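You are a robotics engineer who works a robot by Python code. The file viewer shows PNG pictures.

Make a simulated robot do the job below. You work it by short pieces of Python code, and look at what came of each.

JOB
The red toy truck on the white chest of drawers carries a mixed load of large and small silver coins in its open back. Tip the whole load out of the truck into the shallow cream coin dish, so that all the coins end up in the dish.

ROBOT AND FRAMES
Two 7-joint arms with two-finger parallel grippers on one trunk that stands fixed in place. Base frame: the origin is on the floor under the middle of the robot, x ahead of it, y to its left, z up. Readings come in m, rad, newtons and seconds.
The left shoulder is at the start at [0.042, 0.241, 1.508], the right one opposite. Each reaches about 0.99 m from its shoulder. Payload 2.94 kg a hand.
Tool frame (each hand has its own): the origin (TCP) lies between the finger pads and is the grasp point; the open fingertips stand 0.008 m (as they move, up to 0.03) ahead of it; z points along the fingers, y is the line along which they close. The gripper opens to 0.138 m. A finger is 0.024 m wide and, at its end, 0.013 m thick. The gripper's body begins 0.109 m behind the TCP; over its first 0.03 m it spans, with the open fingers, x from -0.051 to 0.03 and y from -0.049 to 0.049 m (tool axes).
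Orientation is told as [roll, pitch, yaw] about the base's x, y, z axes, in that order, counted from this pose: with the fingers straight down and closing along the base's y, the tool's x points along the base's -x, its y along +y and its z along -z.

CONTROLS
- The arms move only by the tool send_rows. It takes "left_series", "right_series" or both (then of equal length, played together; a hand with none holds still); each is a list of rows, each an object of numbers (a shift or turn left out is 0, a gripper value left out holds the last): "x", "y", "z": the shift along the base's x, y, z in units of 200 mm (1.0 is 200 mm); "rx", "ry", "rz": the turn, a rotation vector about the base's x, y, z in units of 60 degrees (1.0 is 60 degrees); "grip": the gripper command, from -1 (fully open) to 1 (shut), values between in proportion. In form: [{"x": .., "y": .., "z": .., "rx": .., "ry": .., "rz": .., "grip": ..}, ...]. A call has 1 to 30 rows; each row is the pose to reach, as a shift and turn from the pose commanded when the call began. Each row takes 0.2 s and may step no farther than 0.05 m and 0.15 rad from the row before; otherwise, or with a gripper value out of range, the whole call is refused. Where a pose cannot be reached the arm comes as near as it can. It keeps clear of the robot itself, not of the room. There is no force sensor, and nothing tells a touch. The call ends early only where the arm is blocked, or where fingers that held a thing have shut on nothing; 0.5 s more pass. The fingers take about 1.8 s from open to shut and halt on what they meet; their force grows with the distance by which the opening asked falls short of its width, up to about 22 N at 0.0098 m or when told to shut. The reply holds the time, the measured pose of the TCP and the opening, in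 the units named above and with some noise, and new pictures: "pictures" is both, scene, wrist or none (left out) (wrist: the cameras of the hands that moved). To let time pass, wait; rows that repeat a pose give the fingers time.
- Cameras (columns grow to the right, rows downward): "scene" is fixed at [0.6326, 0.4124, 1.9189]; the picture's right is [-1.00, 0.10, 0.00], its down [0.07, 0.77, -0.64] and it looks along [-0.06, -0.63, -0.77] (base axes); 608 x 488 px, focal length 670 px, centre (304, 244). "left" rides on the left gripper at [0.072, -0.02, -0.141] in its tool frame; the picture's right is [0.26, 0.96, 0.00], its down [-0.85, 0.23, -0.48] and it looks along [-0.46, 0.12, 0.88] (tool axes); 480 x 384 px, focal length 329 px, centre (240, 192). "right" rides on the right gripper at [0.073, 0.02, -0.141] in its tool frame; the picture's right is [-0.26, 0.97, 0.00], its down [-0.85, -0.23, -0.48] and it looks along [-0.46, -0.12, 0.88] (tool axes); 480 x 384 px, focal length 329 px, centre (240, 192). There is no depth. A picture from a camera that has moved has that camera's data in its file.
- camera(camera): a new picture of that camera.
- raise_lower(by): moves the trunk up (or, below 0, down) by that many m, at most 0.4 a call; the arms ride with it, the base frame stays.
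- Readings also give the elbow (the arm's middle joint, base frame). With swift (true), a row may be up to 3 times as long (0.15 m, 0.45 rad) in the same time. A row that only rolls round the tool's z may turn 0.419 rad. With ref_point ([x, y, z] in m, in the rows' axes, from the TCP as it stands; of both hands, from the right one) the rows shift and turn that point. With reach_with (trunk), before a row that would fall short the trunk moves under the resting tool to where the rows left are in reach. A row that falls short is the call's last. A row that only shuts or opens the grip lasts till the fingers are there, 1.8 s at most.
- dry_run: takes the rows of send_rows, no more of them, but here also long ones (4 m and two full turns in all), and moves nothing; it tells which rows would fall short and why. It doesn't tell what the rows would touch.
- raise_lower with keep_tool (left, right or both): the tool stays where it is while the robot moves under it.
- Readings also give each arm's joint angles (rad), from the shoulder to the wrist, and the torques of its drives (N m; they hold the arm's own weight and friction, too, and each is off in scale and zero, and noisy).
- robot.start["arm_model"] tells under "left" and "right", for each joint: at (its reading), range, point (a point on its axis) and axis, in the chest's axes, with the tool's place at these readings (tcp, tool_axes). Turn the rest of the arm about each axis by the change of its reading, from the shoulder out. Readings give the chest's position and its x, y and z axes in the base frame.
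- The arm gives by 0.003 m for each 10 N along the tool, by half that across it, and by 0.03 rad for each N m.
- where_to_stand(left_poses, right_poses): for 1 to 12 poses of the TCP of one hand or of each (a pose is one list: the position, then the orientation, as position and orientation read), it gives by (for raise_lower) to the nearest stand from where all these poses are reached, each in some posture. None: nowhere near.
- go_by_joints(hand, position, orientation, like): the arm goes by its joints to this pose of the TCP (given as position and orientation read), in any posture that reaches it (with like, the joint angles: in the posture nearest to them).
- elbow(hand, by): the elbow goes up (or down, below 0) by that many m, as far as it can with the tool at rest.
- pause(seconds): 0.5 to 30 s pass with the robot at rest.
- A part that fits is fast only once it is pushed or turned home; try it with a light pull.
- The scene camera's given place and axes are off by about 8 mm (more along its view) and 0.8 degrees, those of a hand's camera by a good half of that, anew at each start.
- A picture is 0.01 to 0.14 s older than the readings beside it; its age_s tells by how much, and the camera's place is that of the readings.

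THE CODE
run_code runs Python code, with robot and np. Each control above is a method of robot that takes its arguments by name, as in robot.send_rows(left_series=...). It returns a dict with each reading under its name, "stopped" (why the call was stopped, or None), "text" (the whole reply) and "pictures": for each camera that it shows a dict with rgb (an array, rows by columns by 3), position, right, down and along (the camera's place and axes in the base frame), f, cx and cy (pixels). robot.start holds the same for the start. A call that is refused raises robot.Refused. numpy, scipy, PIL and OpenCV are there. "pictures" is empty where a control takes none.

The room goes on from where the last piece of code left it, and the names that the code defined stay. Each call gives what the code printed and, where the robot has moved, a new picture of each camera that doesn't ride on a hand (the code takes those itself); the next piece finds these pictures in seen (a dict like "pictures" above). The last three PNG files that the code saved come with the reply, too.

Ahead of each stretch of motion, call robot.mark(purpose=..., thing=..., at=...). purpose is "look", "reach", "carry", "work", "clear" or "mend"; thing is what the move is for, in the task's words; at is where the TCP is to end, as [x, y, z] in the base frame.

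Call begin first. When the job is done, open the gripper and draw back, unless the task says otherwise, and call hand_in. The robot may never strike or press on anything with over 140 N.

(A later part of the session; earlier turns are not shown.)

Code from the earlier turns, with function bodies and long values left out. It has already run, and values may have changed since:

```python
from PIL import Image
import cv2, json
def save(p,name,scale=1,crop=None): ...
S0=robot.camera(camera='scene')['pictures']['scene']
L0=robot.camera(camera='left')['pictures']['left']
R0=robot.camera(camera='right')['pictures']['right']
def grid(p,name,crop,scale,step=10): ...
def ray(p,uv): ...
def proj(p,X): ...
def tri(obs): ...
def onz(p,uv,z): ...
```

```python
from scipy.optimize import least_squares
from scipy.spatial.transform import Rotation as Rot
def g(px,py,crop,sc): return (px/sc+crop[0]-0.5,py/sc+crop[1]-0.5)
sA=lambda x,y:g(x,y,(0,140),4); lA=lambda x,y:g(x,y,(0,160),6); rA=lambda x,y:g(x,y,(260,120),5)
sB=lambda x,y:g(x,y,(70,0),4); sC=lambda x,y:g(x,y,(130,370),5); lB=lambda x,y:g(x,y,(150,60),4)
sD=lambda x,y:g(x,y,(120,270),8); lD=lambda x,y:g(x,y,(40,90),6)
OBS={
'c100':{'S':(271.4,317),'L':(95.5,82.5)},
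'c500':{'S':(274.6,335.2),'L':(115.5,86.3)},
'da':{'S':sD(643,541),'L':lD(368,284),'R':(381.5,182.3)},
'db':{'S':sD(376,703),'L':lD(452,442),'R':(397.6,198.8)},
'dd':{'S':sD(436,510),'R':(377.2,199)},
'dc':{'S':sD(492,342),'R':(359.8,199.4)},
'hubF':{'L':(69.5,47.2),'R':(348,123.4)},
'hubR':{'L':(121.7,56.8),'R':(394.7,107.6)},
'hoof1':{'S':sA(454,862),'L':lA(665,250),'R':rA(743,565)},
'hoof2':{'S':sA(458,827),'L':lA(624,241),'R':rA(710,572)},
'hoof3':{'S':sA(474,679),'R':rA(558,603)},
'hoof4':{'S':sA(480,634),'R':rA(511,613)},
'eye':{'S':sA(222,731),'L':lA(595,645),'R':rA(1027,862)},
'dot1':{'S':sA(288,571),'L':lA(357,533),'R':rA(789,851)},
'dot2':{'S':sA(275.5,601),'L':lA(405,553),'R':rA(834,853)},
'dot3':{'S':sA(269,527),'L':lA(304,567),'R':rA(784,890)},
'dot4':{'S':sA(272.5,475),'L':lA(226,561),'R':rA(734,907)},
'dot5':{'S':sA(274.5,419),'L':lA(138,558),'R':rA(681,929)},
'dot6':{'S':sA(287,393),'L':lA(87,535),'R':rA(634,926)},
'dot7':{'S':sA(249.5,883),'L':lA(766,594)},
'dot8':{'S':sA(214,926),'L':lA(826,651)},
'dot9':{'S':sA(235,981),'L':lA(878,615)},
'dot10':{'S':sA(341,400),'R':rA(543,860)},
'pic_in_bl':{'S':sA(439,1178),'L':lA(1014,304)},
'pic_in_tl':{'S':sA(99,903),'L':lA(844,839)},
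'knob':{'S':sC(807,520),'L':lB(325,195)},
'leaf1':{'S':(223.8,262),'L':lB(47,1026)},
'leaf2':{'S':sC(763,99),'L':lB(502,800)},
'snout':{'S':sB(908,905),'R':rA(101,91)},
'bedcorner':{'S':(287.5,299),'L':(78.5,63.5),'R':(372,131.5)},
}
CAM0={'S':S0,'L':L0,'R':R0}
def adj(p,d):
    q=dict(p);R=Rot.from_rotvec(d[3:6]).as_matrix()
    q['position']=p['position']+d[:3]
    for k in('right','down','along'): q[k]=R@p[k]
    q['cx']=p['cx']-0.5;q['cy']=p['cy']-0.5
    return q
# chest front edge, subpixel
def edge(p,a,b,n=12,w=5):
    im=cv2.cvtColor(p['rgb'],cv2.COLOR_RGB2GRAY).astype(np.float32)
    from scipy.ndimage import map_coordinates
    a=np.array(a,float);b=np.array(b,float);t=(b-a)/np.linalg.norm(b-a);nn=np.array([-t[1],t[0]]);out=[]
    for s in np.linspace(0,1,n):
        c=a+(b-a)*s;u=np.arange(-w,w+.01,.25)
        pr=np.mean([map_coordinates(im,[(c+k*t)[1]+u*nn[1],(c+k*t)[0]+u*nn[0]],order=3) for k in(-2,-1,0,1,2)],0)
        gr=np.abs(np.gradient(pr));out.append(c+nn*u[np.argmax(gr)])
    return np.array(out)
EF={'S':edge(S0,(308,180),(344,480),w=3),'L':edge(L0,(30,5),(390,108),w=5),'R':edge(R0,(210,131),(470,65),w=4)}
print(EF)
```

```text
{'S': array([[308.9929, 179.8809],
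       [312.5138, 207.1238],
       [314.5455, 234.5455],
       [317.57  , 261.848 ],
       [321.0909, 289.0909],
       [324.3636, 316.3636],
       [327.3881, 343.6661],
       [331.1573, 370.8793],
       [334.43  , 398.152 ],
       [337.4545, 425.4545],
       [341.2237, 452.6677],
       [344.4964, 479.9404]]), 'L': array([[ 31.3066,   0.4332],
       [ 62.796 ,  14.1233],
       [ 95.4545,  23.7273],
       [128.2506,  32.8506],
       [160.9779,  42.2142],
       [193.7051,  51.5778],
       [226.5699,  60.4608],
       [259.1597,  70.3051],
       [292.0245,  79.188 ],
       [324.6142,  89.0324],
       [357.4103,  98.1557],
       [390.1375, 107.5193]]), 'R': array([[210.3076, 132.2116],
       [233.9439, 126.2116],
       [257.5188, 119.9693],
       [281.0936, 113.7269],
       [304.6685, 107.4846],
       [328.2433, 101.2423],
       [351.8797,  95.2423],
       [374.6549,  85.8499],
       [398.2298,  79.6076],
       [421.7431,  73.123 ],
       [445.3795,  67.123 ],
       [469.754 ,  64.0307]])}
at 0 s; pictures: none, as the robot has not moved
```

```python
EF['L']=EF['L'][1:];EF['R']=EF['R'][[0,1,2,3,4,5,6,11]]
names=list(OBS)
X0=np.array([tri([(CAM0[c],uv) for c,uv in OBS[n].items()])[0] for n in names])
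def unpack(v):
    C={c:adj(CAM0[c],v[6*i:6*i+6]) for i,c in enumerate('SLR')}
    return C,v[18:21],dict(zip(names,v[21:].reshape(-1,3)))
def res(v):
    C,e,X=unpack(v);r=[]
    for i,(sp,sr) in enumerate([(0.006,0.008),(0.003,0.005),(0.003,0.005)]):
        r+=list(v[6*i:6*i+3]/sp)+list(v[6*i+3:6*i+6]/sr)
    for n in names:
        s=1.2 if n in('leaf1','leaf2','snout','bedcorner','knob') else 0.4
        for c,uv in OBS[n].items(): r+=list((proj(C[c],X[n])-uv)/s)
    zs=np.array([X[k][2] for k in('da','db','dc','dd')]);r+=list((zs-zs.mean())/0.0003)
    r.append((X['hubF'][2]-X['hubR'][2])/0.0003)
    for c in 'SLR':
        a=proj(C[c],[e[0]-0.1*e[1],-0.1,e[2]]);b=proj(C[c],[e[0]+0.1*e[1],0.1,e[2]]);t=(b-a)/np.linalg.norm(b-a)
        r+=list(((EF[c]-a)@np.array([-t[1],t[0]]))/1.0)
    return np.array(r)
sol=least_squares(res,np.r_[np.zeros(18),0.57,0,1.145,X0.ravel()],loss='soft_l1',x_scale=0.01)
C,e,X=unpack(sol.x)
print(sol.cost,sol.x[:18].reshape(3,6),e)
cov=np.linalg.inv(sol.jac.T@sol.jac);sd=np.sqrt(np.diag(cov))[21:].reshape(-1,3)
for n,s in zip(names,sd): print(n,X[n],s,[(proj(C[c],X[n])-uv).round(1) for c,uv in OBS[n].items()])
```

```text
27.36852278503132 [[ 0.005  -0.0045  0.0041  0.011   0.0025  0.0126]
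 [-0.0022  0.0009 -0.0034 -0.0045 -0.0004 -0.0041]
 [ 0.0008  0.      0.0016  0.0017 -0.0016  0.0008]] [0.5637 0.0003 1.1394]
c100 [ 0.6368 -0.0676  1.1823] [0.0038 0.0033 0.0081] [array([0.1, 0.1]), array([-0.1,  0.1])]
c500 [ 0.6342 -0.0384  1.1845] [0.0038 0.0032 0.008 ] [array([0.2, 0.1]), array([-0.2,  0.1])]
da [ 0.734  -0.0665  1.1469] [0.0047 0.0032 0.008 ] [array([-0.2,  0.1]), array([ 0. , -0.3]), array([-0.,  0.])]
db [ 0.7771 -0.0395  1.1469] [0.0051 0.0033 0.008 ] [array([-0.1,  0. ]), array([ 0. , -0.1]), array([-0.1, -0.2])]
dd [ 0.7684 -0.0759  1.1467] [0.005  0.0033 0.0081] [array([ 0.1, -0.2]), array([0.3, 0.1])]
dc [ 0.7601 -0.1083  1.1468] [0.0049 0.0034 0.0081] [array([0., 0.]), array([-0.,  0.])]
hubF [ 0.6029 -0.1162  1.1574] [0.0036 0.0032 0.0076] [array([-0., -0.]), array([0.1, 0. ])]
hubR [ 0.5963 -0.0413  1.1574] [0.0035 0.0031 0.0076] [array([0., 0.]), array([-0.1, -0. ])]
hoof1 [ 0.8397 -0.0333  1.1732] [0.0056 0.0033 0.0078] [array([-0., -0.]), array([0., 0.]), array([-0., -0.])]
hoof2 [ 0.8395 -0.0455  1.1736] [0.0056 0.0033 0.0078] [array([-0. ,  0.1]), array([-0.2, -0. ]), array([ 0.1, -0. ])]
hoof3 [ 0.8396 -0.1025  1.1731] [0.0057 0.0034 0.0078] [array([0., 0.]), array([-0.,  0.])]
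hoof4 [ 0.8391 -0.1204  1.1734] [0.0057 0.0035 0.0079] [array([-0., -0.]), array([ 0. , -0.1])]
eye [ 0.8714 -0.0034  1.3022] [0.0056 0.0031 0.0061] [array([-0. , -0.1]), array([0.1, 0. ]), array([-0. , -0.1])]
dot1 [ 0.8667 -0.0686  1.2852] [0.0056 0.0031 0.0063] [array([-0. , -0.1]), array([ 0.1, -0.1]), array([-0. ,  0.1])]
dot2 [ 0.8677 -0.0557  1.2882] [0.0056 0.0031 0.0063] [array([0.1, 0. ]), array([-0. ,  0.1]), array([-0., -0.])]
dot3 [ 0.8699 -0.0757  1.2972] [0.0056 0.0031 0.0062] [array([0. , 0.1]), array([-0.,  0.]), array([0., 0.])]
dot4 [ 0.8704 -0.0928  1.2998] [0.0057 0.0032 0.0062] [array([0.1, 0.1]), array([-0.,  0.]), array([-0. ,  0.1])]
dot5 [ 0.8714 -0.1111  1.3035] [0.0057 0.0032 0.0061] [array([ 0., -0.]), array([0., 0.]), array([-0.,  0.])]
dot6 [ 0.8706 -0.1246  1.2998] [0.0057 0.0032 0.0062] [array([-0.1, -0.3]), array([ 0.3, -0.2]), array([-0. ,  0.1])]
dot7 [0.8657 0.0308 1.2787] [0.0056 0.0033 0.0064] [array([0., 0.]), array([-0.,  0.])]
dot8 [0.8687 0.0502 1.2912] [0.0056 0.0033 0.0062] [array([-0., -0.]), array([ 0., -0.])]
dot9 [0.8656 0.0597 1.2781] [0.0056 0.0034 0.0063] [array([0., 0.]), array([-0.,  0.])]
dot10 [ 0.8637 -0.1438  1.2719] [0.0057 0.0034 0.0065] [array([-0.1, -0.1]), array([ 0. , -0.1])]
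pic_in_bl [0.8362 0.0687 1.1658] [0.0055 0.0037 0.0077] [array([0., 0.]), array([-0.1,  0. ])]
pic_in_tl [0.8798 0.0689 1.3394] [0.0056 0.0033 0.0057] [array([0. , 0.1]), array([-0.1,  0.1])]
knob [0.6261 0.1326 1.1643] [0.0039 0.004  0.009 ] [array([0., 0.]), array([-0.,  0.])]
leaf1 [0.669  0.1094 1.5355] [0.0038 0.0029 0.0041] [array([0.1, 0.2]), array([-0.2,  0.1])]
leaf2 [0.6368 0.1901 1.4919] [0.0092 0.0063 0.0098] [array([-5.6, -1.4]), array([16.9, -1.6])]
snout [ 0.5918 -0.2297  1.1719] [0.0039 0.0041 0.0086] [array([-0.1, -0.1]), array([ 0. , -0.2])]
bedcorner [ 0.6143 -0.0894  1.1891] [0.0038 0.0032 0.0076] [array([-0. ,  0.1]), array([ 0. , -0.4]), array([0.1, 0.4])]
at 0 s; pictures: none, as the robot has not moved
```

```python
del OBS['leaf2'];names=list(OBS);X0=np.array([X[n] for n in names])
sol=least_squares(res,np.r_[sol.x[:21],X0.ravel()],loss='soft_l1',x_scale=0.01)
C,e,X=unpack(sol.x);print(sol.cost,sol.x[:18].reshape(3,6),e)
S,L,R=C['S'],C['L'],C['R'];ZT=e[2]
for n in ['c100','c500','da','hubF','hubR','bedcorner','leaf1']: print(n,X[n])
sT=lambda x,y:g(x,y,(220,255),8); lT=lambda x,y:g(x,y,(30,30),8); rT=lambda x,y:g(x,y,(320,90),7)
print('bed rear near',tri([(S,sT(604,716)),(L,lT(812,340))]))
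print('bed rear far',tri([(S,sT(305,760)),(L,lT(805,610))]))
print('bed front far',tri([(S,sT(256,393)),(L,lT(397,545))]))
print('cab top',tri([(S,(266,281.5)),(L,(58,79)),(R,(361.5,153))]))
print('side window',tri([(L,lT(255,243)),(R,rT(264,333))]))
for n,uv in dict(a=sT(228,152),b=sT(497,118),c=sT(522,285),d=sT(250,320)).items(): print('cab',n,onz(S,uv,1.205))
print('coin dia',np.linalg.norm(onz(S,sD(568,548),X['da'][2])-onz(S,sD(722,536),X['da'][2])))
rimS=[sD(*p) for p in [(420,137),(815,172),(880,205),(907,270),(862,510),(770,860),(670,893),(230,848),(160,820),(128,745),(285,215),(335,160)]]
for z in (1.152,1.156,1.16):
    P=np.array([onz(S,uv,z) for uv in rimS])
    if z==1.156: print(P)
def overlay(p,name,crop,scale,polys):
    from PIL import ImageDraw
    im=Image.fromarray(p['rgb']).crop(crop); im=im.resize((im.width*scale,im.height*scale),Image.BICUBIC);d=ImageDraw.Draw(im)
    for P,col in polys:
        uv=(proj(p,P)+0.5-np.array(crop[:2]))*scale
        d.line([tuple(u) for u in uv],fill=col)
    im.save(name)
polys=[(np.array([onz(S,uv,z) for uv in rimS+rimS[:1]]),c) for z,c in((1.152,'red'),(1.156,'lime'),(1.16,'blue'))]
overlay(R,'r.png',(320,140,440,230),8,polys)
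print('backpack piping end',tri([(S,sB(1005,303)),(R,rA(281,436))]))
print('brown base',onz(S,sB(490,772),ZT),onz(S,sB(885,752),ZT))
print('chest right edge',onz(S,sB(950,662),ZT))
print('handle',tri([(S,sB(910,75)),(R,rA(235,835))]))
print('hat',onz(S,sB(535,290),1.5),onz(S,sB(535,290),1.55),onz(S,sB(535,290),1.6))
print('bp bottom',[onz(S,sB(380,682),z) for z in(1.18,1.2,1.22,1.25)])
print('pot rim', [ (onz(S,sC(410,372),z),onz(L,lB(302,600),z),onz(L,lB(807,590),z),onz(L,lB(580,395),z)) for z in (1.28,1.3,1.32)])
grid(R0,'r2.png',(140,100,480,384),3,20)
```

```text
8.077936047735488 [[ 0.0023 -0.0041  0.0046  0.0115 -0.0006  0.0136]
 [-0.0013  0.0009 -0.0033 -0.004   0.0012 -0.0047]
 [ 0.0007 -0.      0.0015  0.0007 -0.0017  0.0008]] [0.5639 0.0004 1.1383]
c100 [ 0.637  -0.0677  1.1811]
c500 [ 0.6343 -0.0384  1.1835]
da [ 0.7345 -0.0667  1.1455]
hubF [ 0.6031 -0.1165  1.1561]
hubR [ 0.5965 -0.0414  1.1561]
bedcorner [ 0.6145 -0.0896  1.1879]
leaf1 [0.6681 0.1096 1.5363]
bed rear near (array([ 0.6083, -0.018 ,  1.1906]), [array([1.2, 0.9]), array([-1.1,  0.9])])
bed rear far (array([ 0.6555, -0.0135,  1.1918]), [array([0.9, 0.8]), array([-0.8,  0.6])])
bed front far (array([ 0.6623, -0.0862,  1.1891]), [array([-0.3, -0.4]), array([ 0.4, -0.2])])
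cab top (array([ 0.6408, -0.1121,  1.1992]), [array([0.3, 0.1]), array([-0.,  0.]), array([-0.1,  0.3])])
side window (array([ 0.6165, -0.1129,  1.1883]), [array([-0.1,  0.1]), array([ 0. , -0.1])])
cab a [ 0.6643 -0.1232  1.205 ]
cab b [ 0.6194 -0.1265  1.205 ]
cab c [ 0.6174 -0.0923  1.205 ]
cab d [ 0.6618 -0.0891  1.205 ]
coin dia 0.02565397405980361
[[ 0.7728 -0.1454  1.156 ]
 [ 0.7041 -0.1323  1.156 ]
 [ 0.693  -0.1244  1.156 ]
 [ 0.6886 -0.1105  1.156 ]
 [ 0.6968 -0.0634  1.156 ]
 [ 0.7121 -0.0002  1.156 ]
 [ 0.7278  0.0042  1.156 ]
 [ 0.7974 -0.0094  1.156 ]
 [ 0.8088 -0.0153  1.156 ]
 [ 0.8149 -0.0293  1.156 ]
 [ 0.7954 -0.1308  1.156 ]
 [ 0.7874 -0.1418  1.156 ]]
backpack piping end (array([ 0.5613, -0.2229,  1.4427]), [array([0.8, 0.5]), array([-0.3,  1.2])])
brown base [ 0.7514 -0.3407  1.1383] [ 0.593  -0.3387  1.1383]
chest right edge [ 0.5625 -0.3877  1.1383]
handle (array([ 0.5872, -0.2462,  1.5037]), [array([0.2, 0.2]), array([-0.1,  0.3])])
hat [ 0.6898 -0.1639  1.5   ] [ 0.6833 -0.0963  1.55  ] [ 0.6768 -0.0288  1.6   ]
bp bottom [array([ 0.789 , -0.3528,  1.18  ]), array([ 0.7848, -0.3324,  1.2   ]), array([ 0.7807, -0.3119,  1.22  ]), array([ 0.7745, -0.2812,  1.25  ])]
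pot rim [(array([0.7039, 0.1392, 1.28  ]), array([0.7384, 0.1562, 1.28  ]), array([0.688, 0.327, 1.28 ]), array([0.6388, 0.2249, 1.28  ])), (array([0.7018, 0.1475, 1.3   ]), array([0.7263, 0.154 , 1.3   ]), array([0.6784, 0.3163, 1.3   ]), array([0.6317, 0.2194, 1.3   ])), (array([0.6996, 0.1559, 1.32  ]), array([0.7142, 0.1519, 1.32  ]), array([0.6688, 0.3056, 1.32  ]), array([0.6246, 0.2138, 1.32  ]))]
at 0 s; pictures: r.png, r2.png
```

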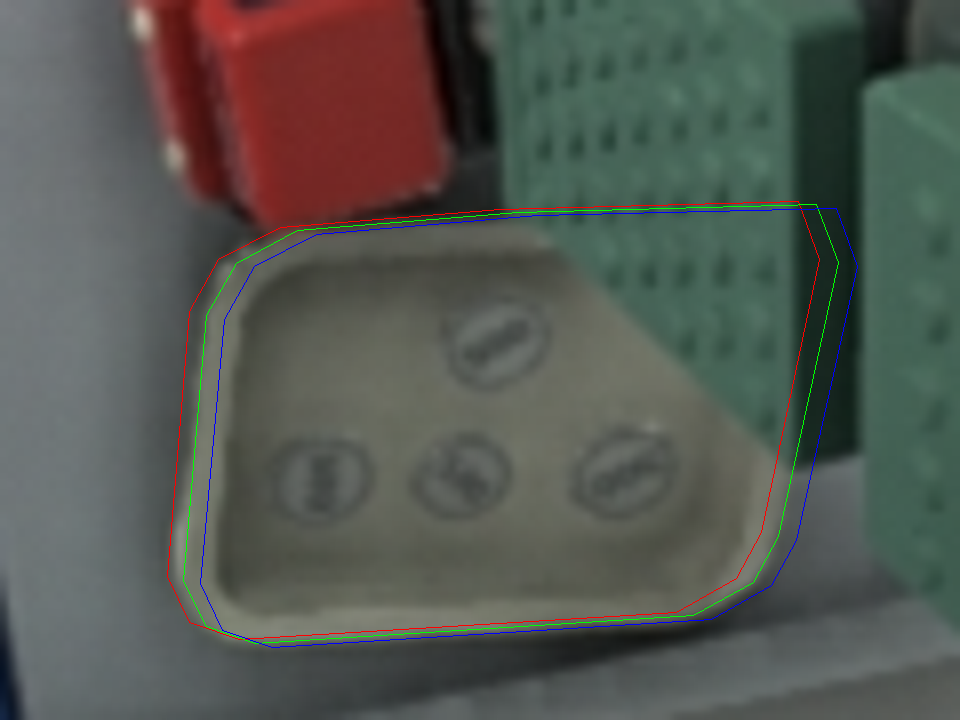

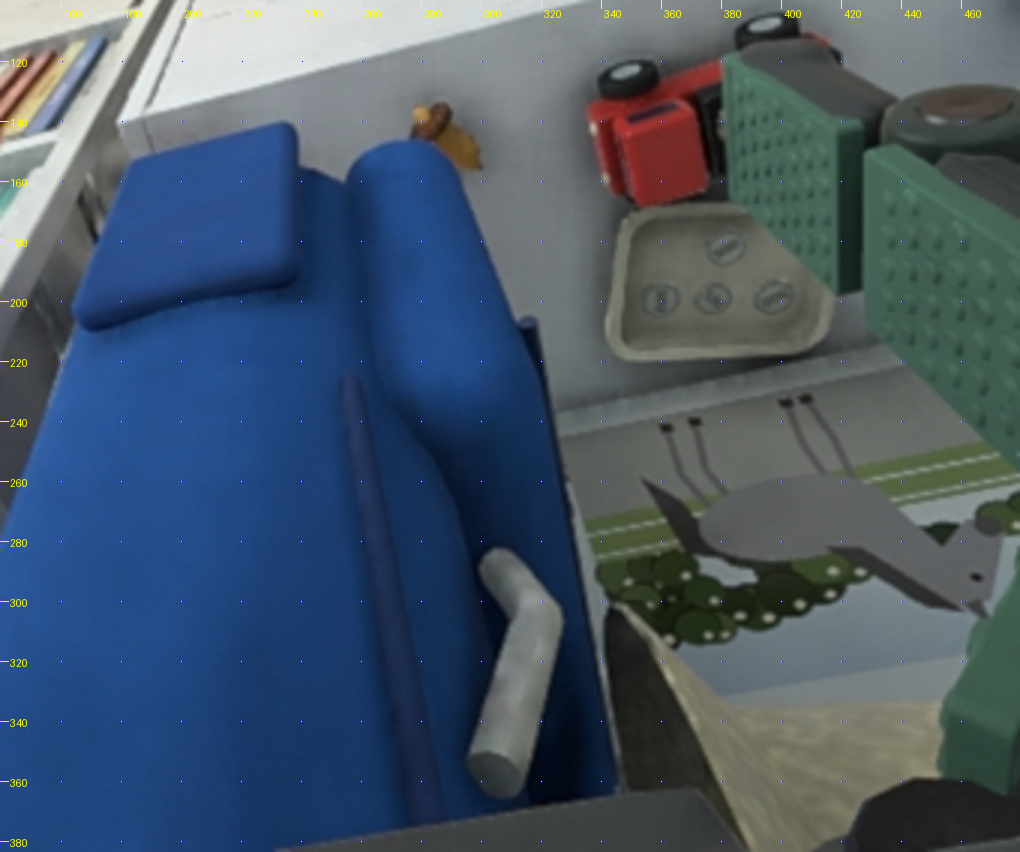

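```python
# truck model (w: away from robot, u: rear, n: up), origin on the table under the centre
def box(c,h):
    s=[(-1,-1,-1),(1,-1,-1),(1,1,-1),(-1,1,-1),(-1,-1,-1),(-1,-1,1),(1,-1,1),(1,-1,-1),(1,-1,1),(1,1,1),(1,1,-1),(1,1,1),(-1,1,1),(-1,1,-1),(-1,1,1),(-1,-1,1)]
    return np.array(c)+np.array(s)*np.array(h)
def bx(w,u,n): return box([np.mean(w),np.mean(u),np.mean(n)],[np.ptp(w)/2,np.ptp(u)/2,np.ptp(n)/2])
def circ(w,u,n,r): t=np.linspace(0,2*np.pi,25);return np.c_[w+0*t,u+r*np.cos(t),n+r*np.sin(t)]
TM=[(bx((-.025,.025),(-.061,.061),(.012,.037)),'yellow'),(bx((-.0235,.0235),(-.053,-.017),(.037,.061)),'cyan'),(bx((-.0235,.0235),(-.0125,.057),(.037,.049)),'lime')]+[(circ(a*.037,b*.0377,.017,.017),'white') for a in(-1,1) for b in(-1,1)]
yaw=np.radians(4.8);RT=Rot.from_euler('z',yaw).as_matrix();PT=np.array([0.6372,-0.0757,1.139])
def tpolys(P,Rm): return [(p@Rm.T+P,c) for p,c in TM]
overlay(S,'s.png',(220,255,330,385),8,tpolys(PT,RT));overlay(L,'l.png',(30,30,160,140),8,tpolys(PT,RT));overlay(R,'r.png',(320,90,440,190),8,tpolys(PT,RT))
# finger geometry from the right camera
R_down=np.diag([-1.,1,-1])
def Rof(o): return Rot.from_euler('xyz',o).as_matrix()@R_down
def oof(Rm): return Rot.from_matrix(Rm@R_down.T).as_euler('xyz')
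P0=np.array(robot.start['right_position']);Rm0=Rof(robot.start['right_orientation'])
def tool_on_x(p,P,Rm,uv,x):
    o,d=ray(p,uv);o=Rm.T@(o-P);d=Rm.T@d;return o+d*(x-o[0])/d[0]
for n,uv,x in [('tip+',(381,118),.012),('padend+',(418,142),.012),('tipouter+',(402,113),.011),('knuckle+',(460.5,135),.017),('tip-',(95.5,191),.012),('padend-',(63.5,229),.012),('knuckle-',(30,236),.017)]:
    print(n,tool_on_x(R,P0,Rm0,uv,x))
```

```text
tip+ [0.012  0.0735 0.0145]
padend+ [ 0.012   0.0748 -0.0199]
tipouter+ [0.011  0.0842 0.0167]
knuckle+ [ 0.017   0.0833 -0.0323]
tip- [ 0.012  -0.0766  0.0131]
padend- [ 0.012  -0.0775 -0.0216]
knuckle- [ 0.017  -0.0854 -0.0306]
at 0 s; pictures: s.png, l.png, r.png
```

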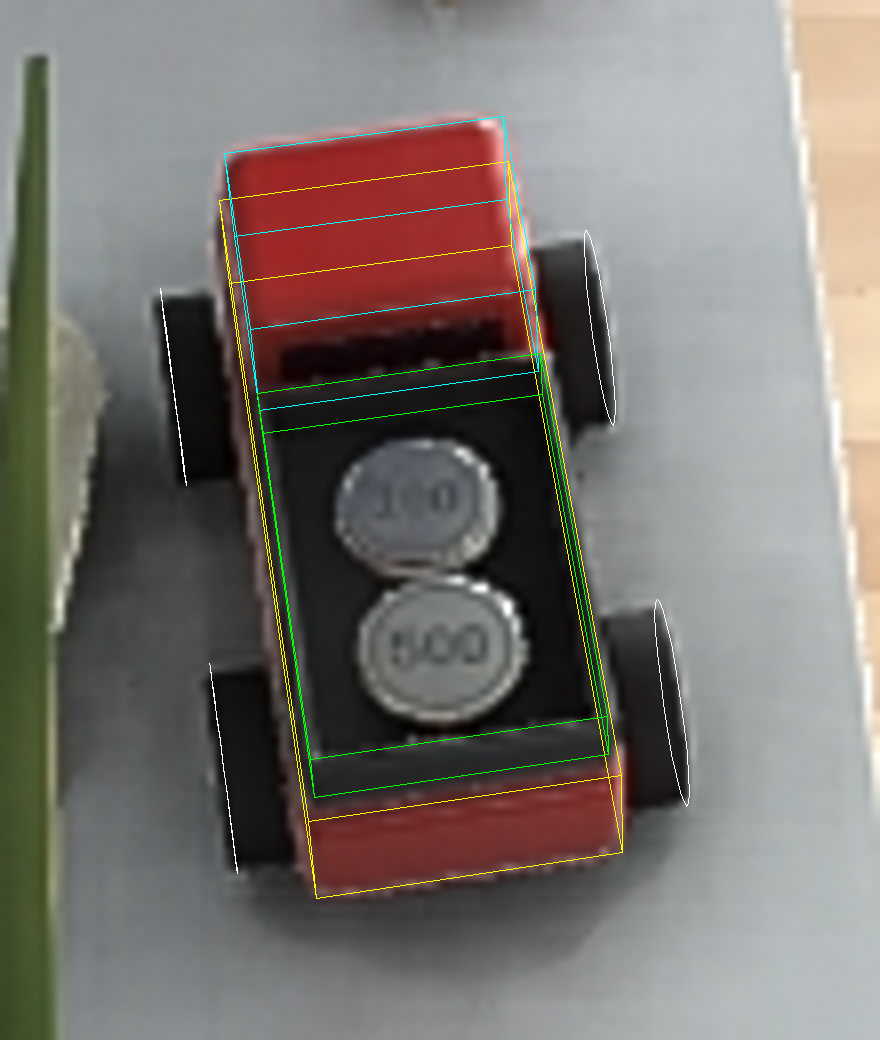

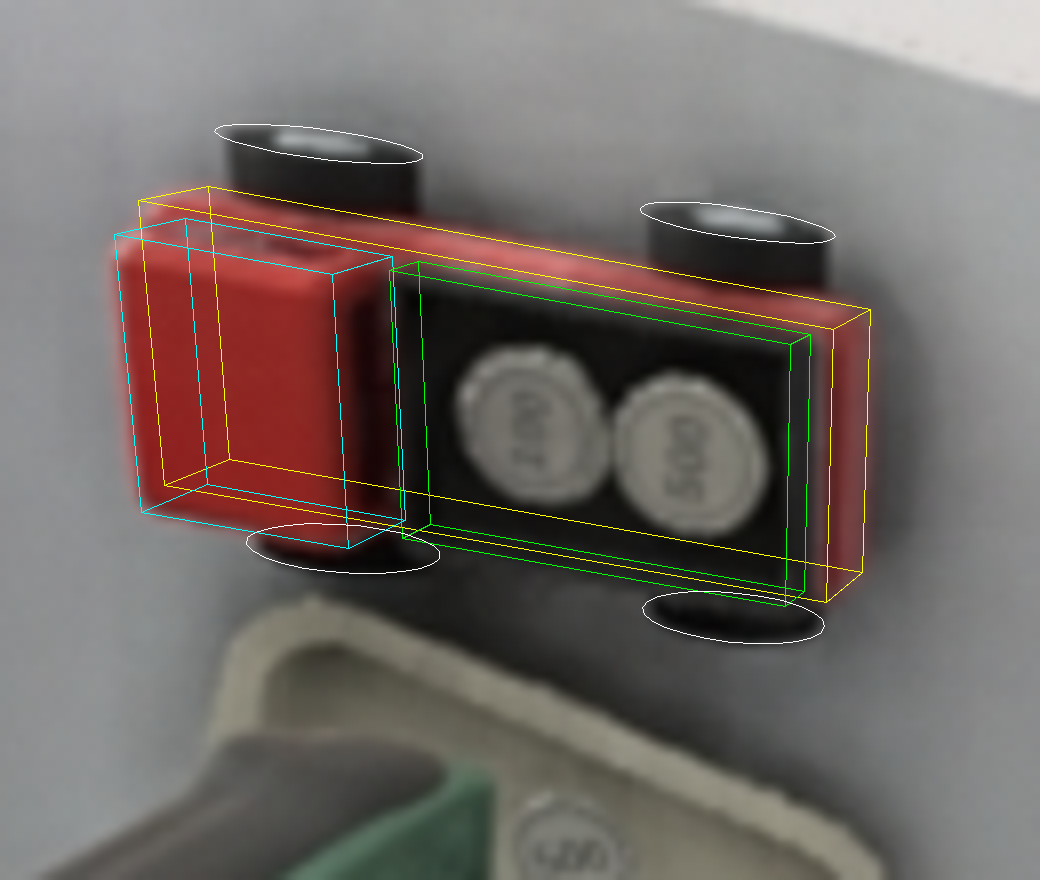

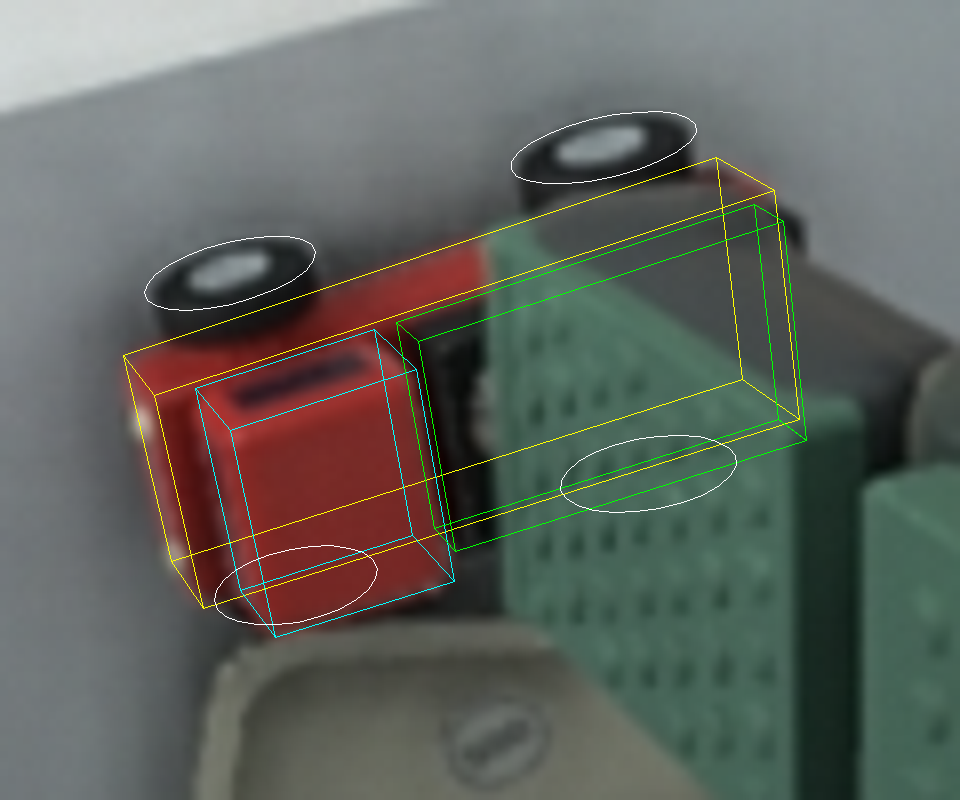

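```python
def tool_on_y(p,P,Rm,uv,y):
    o,d=ray(p,uv);o=Rm.T@(o-P);d=Rm.T@d;return o+d*(y-o[1])/d[1]
for n,uv,y in [('tip+ near',(381,118),.069),('tip+ far',(382.5,166),.069),('padend+ near',(418,142),.069),('padend+ far',(418.5,198),.069),('tip- near',(95.5,191),-.069),('tip- far',(116,228),-.069),('padend- near',(63.5,229),-.069),('padend- far',(86,271),-.069)]:
    print(n,tool_on_y(R,P0,Rm0,uv,y))
AM=robot.start['arm_model']['right']
CH=np.array(robot.start['chest position']);CA=np.array(robot.start['chest axes']).T
def fk(q):
    Rc=np.eye(3);t=np.zeros(3);pts=[];ax=[]
    for i in range(7):
        p=np.array(AM['point'][i]);a=np.array(AM['axis'][i]);a=a/np.linalg.norm(a)
        pts.append(CA@(Rc@p+t)+CH);ax.append(CA@Rc@a)
        Ri=Rot.from_rotvec(a*(q[i]-AM['at'][i])).as_matrix()
        t=Rc@(p-Ri@p)+t;Rc=Rc@Ri
    return CA@(Rc@np.array(AM['tcp'])+t)+CH,CA@Rc@np.array(AM['tool_axes']).T,np.array(pts),np.array(ax)
RNG=np.array(AM['range'])
def ik(q,P,Rm):
    q=q.copy()
    for _ in range(60):
        p,r,pts,ax=fk(q);er=np.r_[P-p,0.3*Rot.from_matrix(Rm@r.T).as_rotvec()]
        if np.linalg.norm(er)<1e-5:break
        J=np.r_[np.cross(ax,p-pts).T,0.3*ax.T]
        q=np.clip(q+J.T@np.linalg.solve(J@J.T+1e-4*np.eye(6),er),RNG[:,0],RNG[:,1])
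    return q,np.linalg.norm(er),pts
CMD=[P0.copy(),R_down.copy()]
def rows_of(poses,grips=None):
    rows=[]
    for i,(P,Rm) in enumerate(poses):
        d=(P-CMD[0])/0.2;r=Rot.from_matrix(Rm@CMD[1].T).as_rotvec()/(np.pi/3)
        row=dict(zip(('x','y','z','rx','ry','rz'),map(float,np.r_[d,r])))
        if grips is not None and grips[i] is not None: row['grip']=float(grips[i])
        rows.append(row)
    return rows
def steps(poses):
    a=[tuple(CMD)]+list(poses)
    return max(np.linalg.norm(a[i+1][0]-a[i][0]) for i in range(len(poses))),max(Rot.from_matrix(a[i+1][1]@a[i][1].T).magnitude() for i in range(len(poses)))
def go(poses,grips=None,**k):
    global last
    last=robot.send_rows(right_series=rows_of(poses,grips),**k)
    if last['stopped'] is None: CMD[0],CMD[1]=poses[-1][0].copy(),poses[-1][1].copy()
    print('stopped',last['stopped'],'t',last['clock']);print('cmd',CMD[0],oof(CMD[1]))
    print('pos',last['right_position'],'rot err',Rot.from_matrix(Rof(last['right_orientation'])@CMD[1].T).as_rotvec(),'gap',last['right_finger_gap'])
    print('q',last['right_joint angles'],'tau',last['right_joint torques'],'elbow',last['right_elbow'])
    return last
def ease(n,a=0.2):
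    t=(np.arange(n)+.5)/n;v=np.minimum(1,np.minimum(t,1-t)/a);return np.cumsum(v)/v.sum()
def bez(pts,s):
    pts=[np.array(p,float) for p in pts]
    while len(pts)>1: pts=[a+(b-a)*s for a,b in zip(pts,pts[1:])]
    return pts[0]
Rx=lambda d:Rot.from_euler('x',d,degrees=True).as_matrix();Ry=lambda d:Rot.from_euler('y',d,degrees=True).as_matrix();Rz=lambda d:Rot.from_euler('z',d,degrees=True).as_matrix()
PHI=12
RG=Rz(4.8)@Ry(-(90-PHI))@R_down@Rz(180)
PG=PT+np.array([0,0,0.025])
PRE=PG-RG[:,2]*0.075+np.array([0,0,0.008]);print(PRE,RG)
for sg in(1,-1):
    path=[(bez([P0,(0.44,-0.19,1.45),PRE-RG[:,2]*0.12+np.array([0,0,.03]),PRE],s),Rz(4.8*s)@Ry(-(90-PHI)*s)@R_down@Rz(sg*180*s)) for s in ease(28,0.15)]
    print(sg,steps(path));q=np.array(AM['at'])
    for i,(P,Rm) in enumerate(path):
        q,er,pts=ik(q,P,Rm)
        if i%3==0: print(P,q.round(2),round(er,4),'elb',pts[3].round(2),'wr',pts[5].round(2))
    print(robot.dry_run(right_series=rows_of(path))['text'])
```

```text
tip+ near [0.017  0.069  0.0017]
tip+ far [-0.008   0.069   0.0038]
padend+ near [ 0.0183  0.069  -0.0324]
padend+ far [-0.0051  0.069  -0.0323]
tip- near [ 0.0168 -0.069   0.0008]
tip- far [-0.0062 -0.069   0.0011]
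padend- near [ 0.0174 -0.069  -0.0322]
padend- far [-0.0035 -0.069  -0.0344]
[ 0.5641 -0.0818  1.1876] [[ 0.2072  0.0837  0.9747]
 [ 0.0174 -0.9965  0.0818]
 [ 0.9781  0.     -0.2079]]
1 (np.float64(0.020298569578700153), 0.1427271707218654)
[ 0.4747 -0.2656  1.5408] [ 1.73  1.26 -1.07  1.53 -1.22  2.   -2.37] 0.0 elb [ 0.27 -0.5   1.64] wr [ 0.47 -0.27  1.8 ]
[ 0.4676 -0.248   1.518 ] [ 1.71  1.3  -1.07  1.69 -1.25  1.88 -2.05] 0.0 elb [ 0.26 -0.52  1.64] wr [ 0.44 -0.25  1.77]
[ 0.4594 -0.2176  1.4729] [ 1.69  1.34 -1.09  1.94 -1.35  1.68 -1.51] 0.0 elb [ 0.25 -0.53  1.63] wr [ 0.39 -0.22  1.72]
[ 0.4566 -0.1872  1.4221] [ 1.66  1.33 -1.13  2.15 -1.54  1.52 -0.91] 0.0 elb [ 0.26 -0.53  1.63] wr [ 0.34 -0.19  1.65]
[ 0.46   -0.1583  1.3687] [ 1.6   1.24 -1.18  2.32 -1.84  1.46 -0.27] 0.0 elb [ 0.29 -0.51  1.61] wr [ 0.31 -0.16  1.58]
[ 0.4703 -0.1321  1.3161] [ 1.49  1.09 -1.22  2.42 -2.21  1.54  0.33] 0.0 elb [ 0.33 -0.48  1.56] wr [ 0.29 -0.14  1.5 ]
[ 0.4884 -0.11    1.2673] [ 1.3   0.94 -1.27  2.45 -2.62  1.66  0.77] 0.0 elb [ 0.35 -0.46  1.48] wr [ 0.28 -0.12  1.41]
[ 0.5151 -0.0933  1.2258] [ 1.58  0.75 -1.79  2.36 -2.86  1.65  1.59] 0.0075 elb [ 0.39 -0.37  1.54] wr [ 0.28 -0.11  1.33]
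[ 0.549  -0.0837  1.1959] [ 1.87  0.31 -2.28  2.17 -2.86  1.68  2.55] 0.0 elb [ 0.41 -0.2   1.59] wr [ 0.3  -0.1   1.26]
[ 0.5641 -0.0818  1.1876] [ 1.87  0.21 -2.36  2.09 -2.86  1.69  2.79] 0.0 elb [ 0.4  -0.16  1.58] wr [ 0.31 -0.1   1.24]
every row is in reach
-1 (np.float64(0.020298569578700153), 0.14699223159957173)
[ 0.4747 -0.2656  1.5408] [ 1.73  1.26 -1.07  1.53 -1.23  2.   -2.4 ] 0.0 elb [ 0.27 -0.5   1.64] wr [ 0.47 -0.27  1.8 ]
[ 0.4676 -0.248   1.518 ] [ 1.68  1.29 -1.03  1.69 -1.27  1.9  -2.55] 0.0 elb [ 0.27 -0.51  1.63] wr [ 0.44 -0.25  1.77]
[ 0.4594 -0.2176  1.4729] [ 1.61  1.31 -0.98  1.93 -1.38  1.73 -2.79] 0.0 elb [ 0.26 -0.53  1.62] wr [ 0.39 -0.22  1.72]
[ 0.4566 -0.1872  1.4221] [ 1.55  1.29 -0.98  2.15 -1.58  1.6  -3.  ] 0.0 elb [ 0.27 -0.53  1.6 ] wr [ 0.34 -0.19  1.65]
[ 0.46   -0.1583  1.3687] [ 2.08  1.26 -1.75  2.32 -1.78  1.16 -3.  ] 0.0176 elb [ 0.25 -0.48  1.71] wr [ 0.31 -0.16  1.58]
[ 0.4703 -0.1321  1.3161] [ 2.15  0.99 -1.96  2.41 -2.17  1.13 -2.96] 0.0 elb [ 0.3  -0.4   1.73] wr [ 0.29 -0.14  1.5 ]
[ 0.4884 -0.11    1.2673] [ 2.06  0.71 -2.05  2.42 -2.51  1.35 -2.99] 0.0 elb [ 0.36 -0.31  1.7 ] wr [ 0.28 -0.12  1.41]
[ 0.5151 -0.0933  1.2258] [ 2.07  0.33 -2.28  2.31 -2.67  1.49 -3.  ] 0.0 elb [ 0.38 -0.18  1.66] wr [ 0.28 -0.11  1.33]
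[ 0.549  -0.0837  1.1959] [ 2.09 -0.07 -2.53  2.11 -2.63  1.53 -3.  ] 0.0 elb [ 0.35 -0.05  1.61] wr [ 0.3  -0.1   1.26]
[ 0.5641 -0.0818  1.1876] [ 2.08 -0.21 -2.57  2.03 -2.59  1.52 -3.  ] 0.0386 elb [ 0.33 -0.01  1.58] wr [ 0.3  -0.09  1.24]
right hand would fall short: row 11, 12, 13 (row 11: joint 7 at its end (1 is at the shoulder); short by 0.011 m and 0.087 rad; another posture of the arm reaches the last pose; with reach_with the robot looks for a place from which the rows are in reach)
at 0 s; pictures: scene
```

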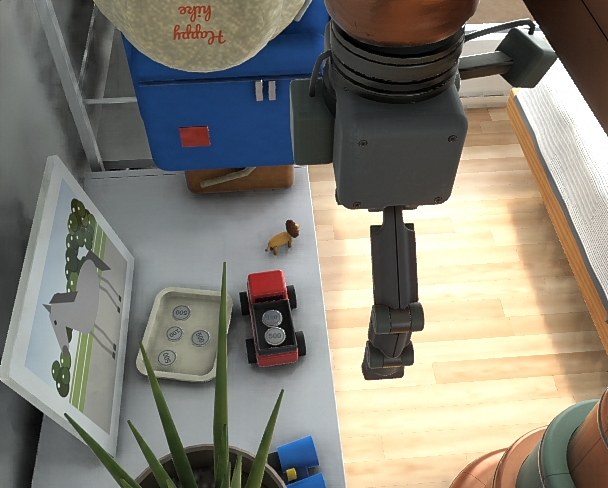

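```python
def manifold(q,P,Rm):
    q,er,_=ik(q,P,Rm);out=[]
    for sg in(1,-1):
        a=q.copy();prev=None;lst=[]
        for k in range(80):
            p,r,pts,ax=fk(a);J=np.r_[np.cross(ax,p-pts).T,0.3*ax.T];nv=np.linalg.svd(J)[2][-1]
            nv=nv*sg if prev is None else nv*np.sign(nv@prev);prev=nv
            b=a+0.06*nv
            if (b<RNG[:,0]).any() or (b>RNG[:,1]).any():break
            a,er,pts=ik(b,P,Rm);lst.append((a,pts[3],er))
        out=lst[::-1] if sg==1 else out+lst
    return out
DC=np.array([0.7515,-0.0705,1.1437])
def pour_R(th,lean,yw): return Rz(yw)@Ry(lean)@Rx(-th)
TOOL_T=(RT.T@RG, RT.T@(PG-PT))
LIP=np.array([0.01,0.057,0.049])
def tool_from_lip(Rt,lipP): return lipP+Rt@(TOOL_T[1]-LIP),Rt@TOOL_T[0]
qs=np.array([1.3,0.94,-1.27,2.2,-2.62,1.66,1.5])
for nm,(P,Rm) in dict(pre=(PRE,RG),grasp=(PG,RG),p60=tool_from_lip(pour_R(60,20,0),DC+[0,0,.04]),p120=tool_from_lip(pour_R(120,20,0),DC+[0,0,.02])).items():
    print(nm,P,oof(Rm))
    for a,el,er in manifold(qs,P,Rm)[::7]: print('  ',a.round(2),el.round(2),round(er,4))
print(robot.dry_run(right_series=rows_of(path[:3])))
```

```text
pre [ 0.5641 -0.0818  1.1876] [ 0.      1.3614 -3.0578]
   [ 1.96  0.06 -2.47  2.06 -2.75  1.64  2.97] [ 0.38 -0.1   1.59] 0.0
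grasp [ 0.6372 -0.0757  1.164 ] [ 0.      1.3614 -3.0578]
   [ 1.92  0.03 -2.56  1.83 -2.78  1.44  2.97] [ 0.38 -0.1   1.57] 0.0
p60 [ 0.7549 -0.1198  1.2222] [ 1.0826  0.399  -1.9753]
   [ 2.06  0.21 -2.54  1.47 -2.31  0.83  1.41] [ 0.38 -0.15  1.64] 0.0
   [ 1.94  0.39 -2.3   1.49 -2.41  0.97  1.21] [ 0.4  -0.22  1.62] 0.0
   [ 1.79  0.53 -2.05  1.52 -2.52  1.1   1.01] [ 0.41 -0.28  1.59] 0.0
   [ 1.62  0.63 -1.78  1.54 -2.64  1.2   0.81] [ 0.41 -0.33  1.54] 0.0
   [ 1.4   0.68 -1.47  1.57 -2.78  1.29  0.58] [ 0.4  -0.37  1.48] 0.0
p120 [ 0.7631 -0.0628  1.2248] [ 1.2876 -0.5594 -1.604 ]
   [ 2.    0.03 -2.55  1.35 -2.34  1.03  0.49] [ 0.37 -0.09  1.6 ] 0.0
   [ 1.9   0.2  -2.31  1.38 -2.51  1.17  0.31] [ 0.4  -0.15  1.58] 0.0
   [ 1.76  0.34 -2.07  1.42 -2.68  1.27  0.12] [ 0.41 -0.21  1.56] 0.0
{'stopped': None, 'text': 'every row is in reach', 'every row is in reach': '', 'pictures': {}}
at 0 s; pictures: scene
```

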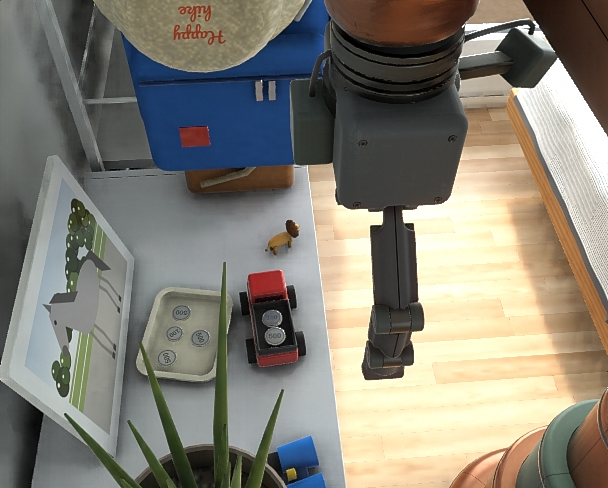

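```python
rng=np.random.default_rng(0)
def branches(P,Rm,n=30):
    found=[]
    for k in range(n):
        q,er,_=ik(rng.uniform(RNG[:,0],RNG[:,1]),P,Rm)
        if er>1e-4: continue
        if any(min(np.linalg.norm(q-a) for a,_,_ in m)<0.15 for m in found): continue
        m=manifold(q,P,Rm)
        if m: found.append(m)
    return found
CH0=CH.copy()
for dz in (0,-0.2):
  CH=CH0+[0,0,dz]
  for nm,(P,Rm) in dict(grasp=(PG,RG),p120=tool_from_lip(pour_R(120,20,0),DC+[0,0,.02])).items():
    print(dz,nm)
    for m in branches(P,Rm):
        print(' branch')
        for a,el,er in m[::9]+m[-1:]: print('  ',a.round(2),el.round(2))
CH=CH0.copy()
```

```text
0 grasp
 branch
   [ 1.68  0.42 -2.54  1.9  -0.06 -1.52 -0.33] [ 0.42 -0.27  1.53]
   [ 1.45  0.6  -2.26  1.87 -0.23 -1.49 -0.64] [ 0.4  -0.35  1.46]
   [ 1.16  0.7  -1.9   1.85 -0.4  -1.41 -0.95] [ 0.36 -0.4   1.38]
   [ 0.88  0.7  -1.57  1.82 -0.53 -1.3  -1.22] [ 0.31 -0.43  1.31]
   [ 0.61  0.61 -1.24  1.8  -0.64 -1.16 -1.49] [ 0.25 -0.42  1.23]
   [ 0.38  0.44 -0.94  1.78 -0.73 -0.99 -1.77] [ 0.18 -0.38  1.17]
   [ 0.2   0.2  -0.68  1.76 -0.77 -0.8  -2.08] [ 0.12 -0.3   1.12]
   [ 0.07 -0.07 -0.48  1.76 -0.74 -0.63 -2.44] [ 0.07 -0.21  1.11]
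   [-0.   -0.32 -0.31  1.78 -0.62 -0.52 -2.85] [ 0.05 -0.12  1.13]
   [-0.01 -0.39 -0.27  1.78 -0.55 -0.5  -2.99] [ 0.05 -0.1   1.14]
 branch
   [ 1.01  0.73 -1.4   1.98  2.85  1.37  1.71] [ 0.34 -0.42  1.35]
   [ 0.7   0.67 -1.04  2.    2.77  1.23  1.39] [ 0.28 -0.43  1.27]
   [ 0.45  0.53 -0.74  2.    2.73  1.07  1.09] [ 0.21 -0.4   1.19]
   [ 0.25  0.32 -0.49  1.98  2.75  0.89  0.75] [ 0.15 -0.35  1.14]
   [ 0.12  0.08 -0.29  1.96  2.84  0.73  0.38] [ 0.09 -0.27  1.11]
   [ 0.1   0.05 -0.26  1.96  2.86  0.71  0.34] [ 0.09 -0.26  1.11]
0 p120
 branch
   [ 1.21  0.51 -1.62  1.5  -0.09 -1.4   2.97] [ 0.39 -0.33  1.38]
   [ 0.95  0.42 -1.25  1.45 -0.32 -1.34  2.68] [ 0.35 -0.32  1.29]
   [ 0.76  0.27 -0.93  1.4  -0.54 -1.23  2.42] [ 0.3  -0.29  1.23]
   [ 0.61  0.05 -0.63  1.36 -0.75 -1.07  2.18] [ 0.26 -0.23  1.19]
   [ 0.51 -0.19 -0.33  1.33 -0.96 -0.87  1.97] [ 0.22 -0.15  1.17]
   [ 0.49 -0.39 -0.08  1.31 -1.12 -0.7   1.82] [ 0.19 -0.09  1.19]
 branch
   [ 2.01  0.02 -2.56  1.35 -2.34  1.02  0.5 ] [ 0.37 -0.09  1.6 ]
   [ 1.87  0.24 -2.26  1.39 -2.55  1.19  0.27] [ 0.4  -0.17  1.58]
   [ 1.68  0.4  -1.94  1.44 -2.77  1.32  0.02] [ 0.42 -0.24  1.53]
   [ 1.6   0.44 -1.83  1.46 -2.84  1.35 -0.07] [ 0.42 -0.26  1.51]
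 branch
   [ 0.92  0.42 -0.89  1.57  2.86  1.34 -0.85] [ 0.35 -0.33  1.29]
   [ 0.72  0.25 -0.58  1.6   2.68  1.22 -1.14] [ 0.3  -0.29  1.22]
   [ 0.56  0.01 -0.31  1.62  2.53  1.04 -1.42] [ 0.25 -0.22  1.18]
   [ 0.48 -0.26 -0.04  1.63  2.45  0.83 -1.72] [ 0.2  -0.14  1.17]
   [ 0.46 -0.37  0.09  1.63  2.43  0.73 -1.85] [ 0.19 -0.1   1.18]
 branch
   [ 1.87  0.26 -2.54  1.6   0.47 -1.22 -2.51] [ 0.41 -0.18  1.58]
   [ 1.64  0.44 -2.2   1.57  0.27 -1.35 -2.82] [ 0.42 -0.27  1.52]
   [ 1.5   0.49 -2.02  1.55  0.16 -1.38 -2.98] [ 0.41 -0.3   1.48]
-0.2 grasp
 branch
   [ 2.18  0.61 -2.56  2.22  0.1  -1.33 -0.35] [ 0.35 -0.28  1.52]
   [ 1.93  0.79 -2.28  2.22  0.04 -1.4  -0.67] [ 0.37 -0.36  1.45]
   [ 1.64  0.89 -1.96  2.21 -0.02 -1.45 -0.97] [ 0.37 -0.42  1.37]
   [ 1.3   0.89 -1.59  2.2  -0.1  -1.47 -1.28] [ 0.36 -0.44  1.27]
   [ 1.02  0.8  -1.26  2.18 -0.18 -1.46 -1.58] [ 0.34 -0.44  1.17]
   [ 0.77  0.61 -0.97  2.15 -0.27 -1.43 -1.9 ] [ 0.3  -0.41  1.08]
   [ 0.58  0.35 -0.73  2.12 -0.37 -1.36 -2.23] [ 0.26 -0.34  1.  ]
   [ 0.44  0.05 -0.53  2.1  -0.45 -1.26 -2.58] [ 0.21 -0.24  0.95]
   [ 0.35 -0.28 -0.36  2.08 -0.51 -1.14 -2.94] [ 0.16 -0.13  0.95]
   [ 0.34 -0.31 -0.34  2.08 -0.51 -1.13 -2.98] [ 0.15 -0.12  0.96]
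 branch
   [ 2.43  0.21 -2.52  2.1  -2.66  1.17  2.96] [ 0.3  -0.11  1.56]
   [ 2.27  0.49 -2.3   2.11 -2.72  1.28  2.61] [ 0.34 -0.22  1.54]
   [ 2.05  0.71 -2.03  2.14 -2.79  1.37  2.29] [ 0.36 -0.31  1.49]
   [ 1.81  0.84 -1.76  2.16 -2.85  1.42  2.02] [ 0.37 -0.38  1.43]
-0.2 p120
 branch
   [ 2.3   0.39 -2.56  1.81  0.64 -1.01 -2.61] [ 0.33 -0.19  1.54]
   [ 2.09  0.57 -2.27  1.8   0.56 -1.21 -2.89] [ 0.37 -0.26  1.49]
   [ 2.01  0.62 -2.16  1.8   0.52 -1.27 -2.97] [ 0.38 -0.29  1.47]
 branch
   [ 2.4   0.19 -2.55  1.5  -2.12  0.82  0.27] [ 0.3  -0.11  1.55]
   [ 2.24  0.42 -2.25  1.53 -2.28  1.04  0.06] [ 0.34 -0.19  1.53]
   [ 2.03  0.58 -1.92  1.57 -2.45  1.23 -0.17] [ 0.37 -0.27  1.48]
   [ 1.79  0.67 -1.58  1.6  -2.63  1.37 -0.4 ] [ 0.39 -0.32  1.41]
   [ 1.51  0.66 -1.19  1.64 -2.84  1.49 -0.67] [ 0.4  -0.35  1.32]
   [ 1.48  0.66 -1.16  1.64 -2.86  1.49 -0.7 ] [ 0.4  -0.35  1.31]
 branch
   [ 1.69  0.69 -1.75  1.77  0.35 -1.43  3.  ] [ 0.4  -0.34  1.37]
   [ 1.43  0.65 -1.42  1.73  0.18 -1.51  2.73] [ 0.4  -0.35  1.28]
   [ 1.2   0.52 -1.11  1.69 -0.03 -1.54  2.45] [ 0.39 -0.33  1.19]
   [ 1.02  0.33 -0.81  1.63 -0.25 -1.5   2.16] [ 0.37 -0.29  1.12]
   [ 0.89  0.08 -0.54  1.58 -0.48 -1.4   1.89] [ 0.34 -0.22  1.06]
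   [ 0.82 -0.19 -0.27  1.54 -0.7  -1.24  1.63] [ 0.3  -0.13  1.04]
   [ 0.81 -0.37 -0.08  1.52 -0.83 -1.12  1.48] [ 0.27 -0.08  1.05]
 branch
   [ 0.93  0.19 -0.33  1.74  2.83  1.46 -1.49] [ 0.35 -0.26  1.08]
   [ 0.82 -0.09 -0.08  1.77  2.64  1.32 -1.79] [ 0.31 -0.17  1.04]
   [ 0.79 -0.38  0.17  1.79  2.5   1.12 -2.06] [ 0.27 -0.08  1.04]
   [ 0.79 -0.38  0.17  1.79  2.5   1.12 -2.06] [ 0.27 -0.08  1.04]
at 0 s; pictures: none, as the robot has not moved
```

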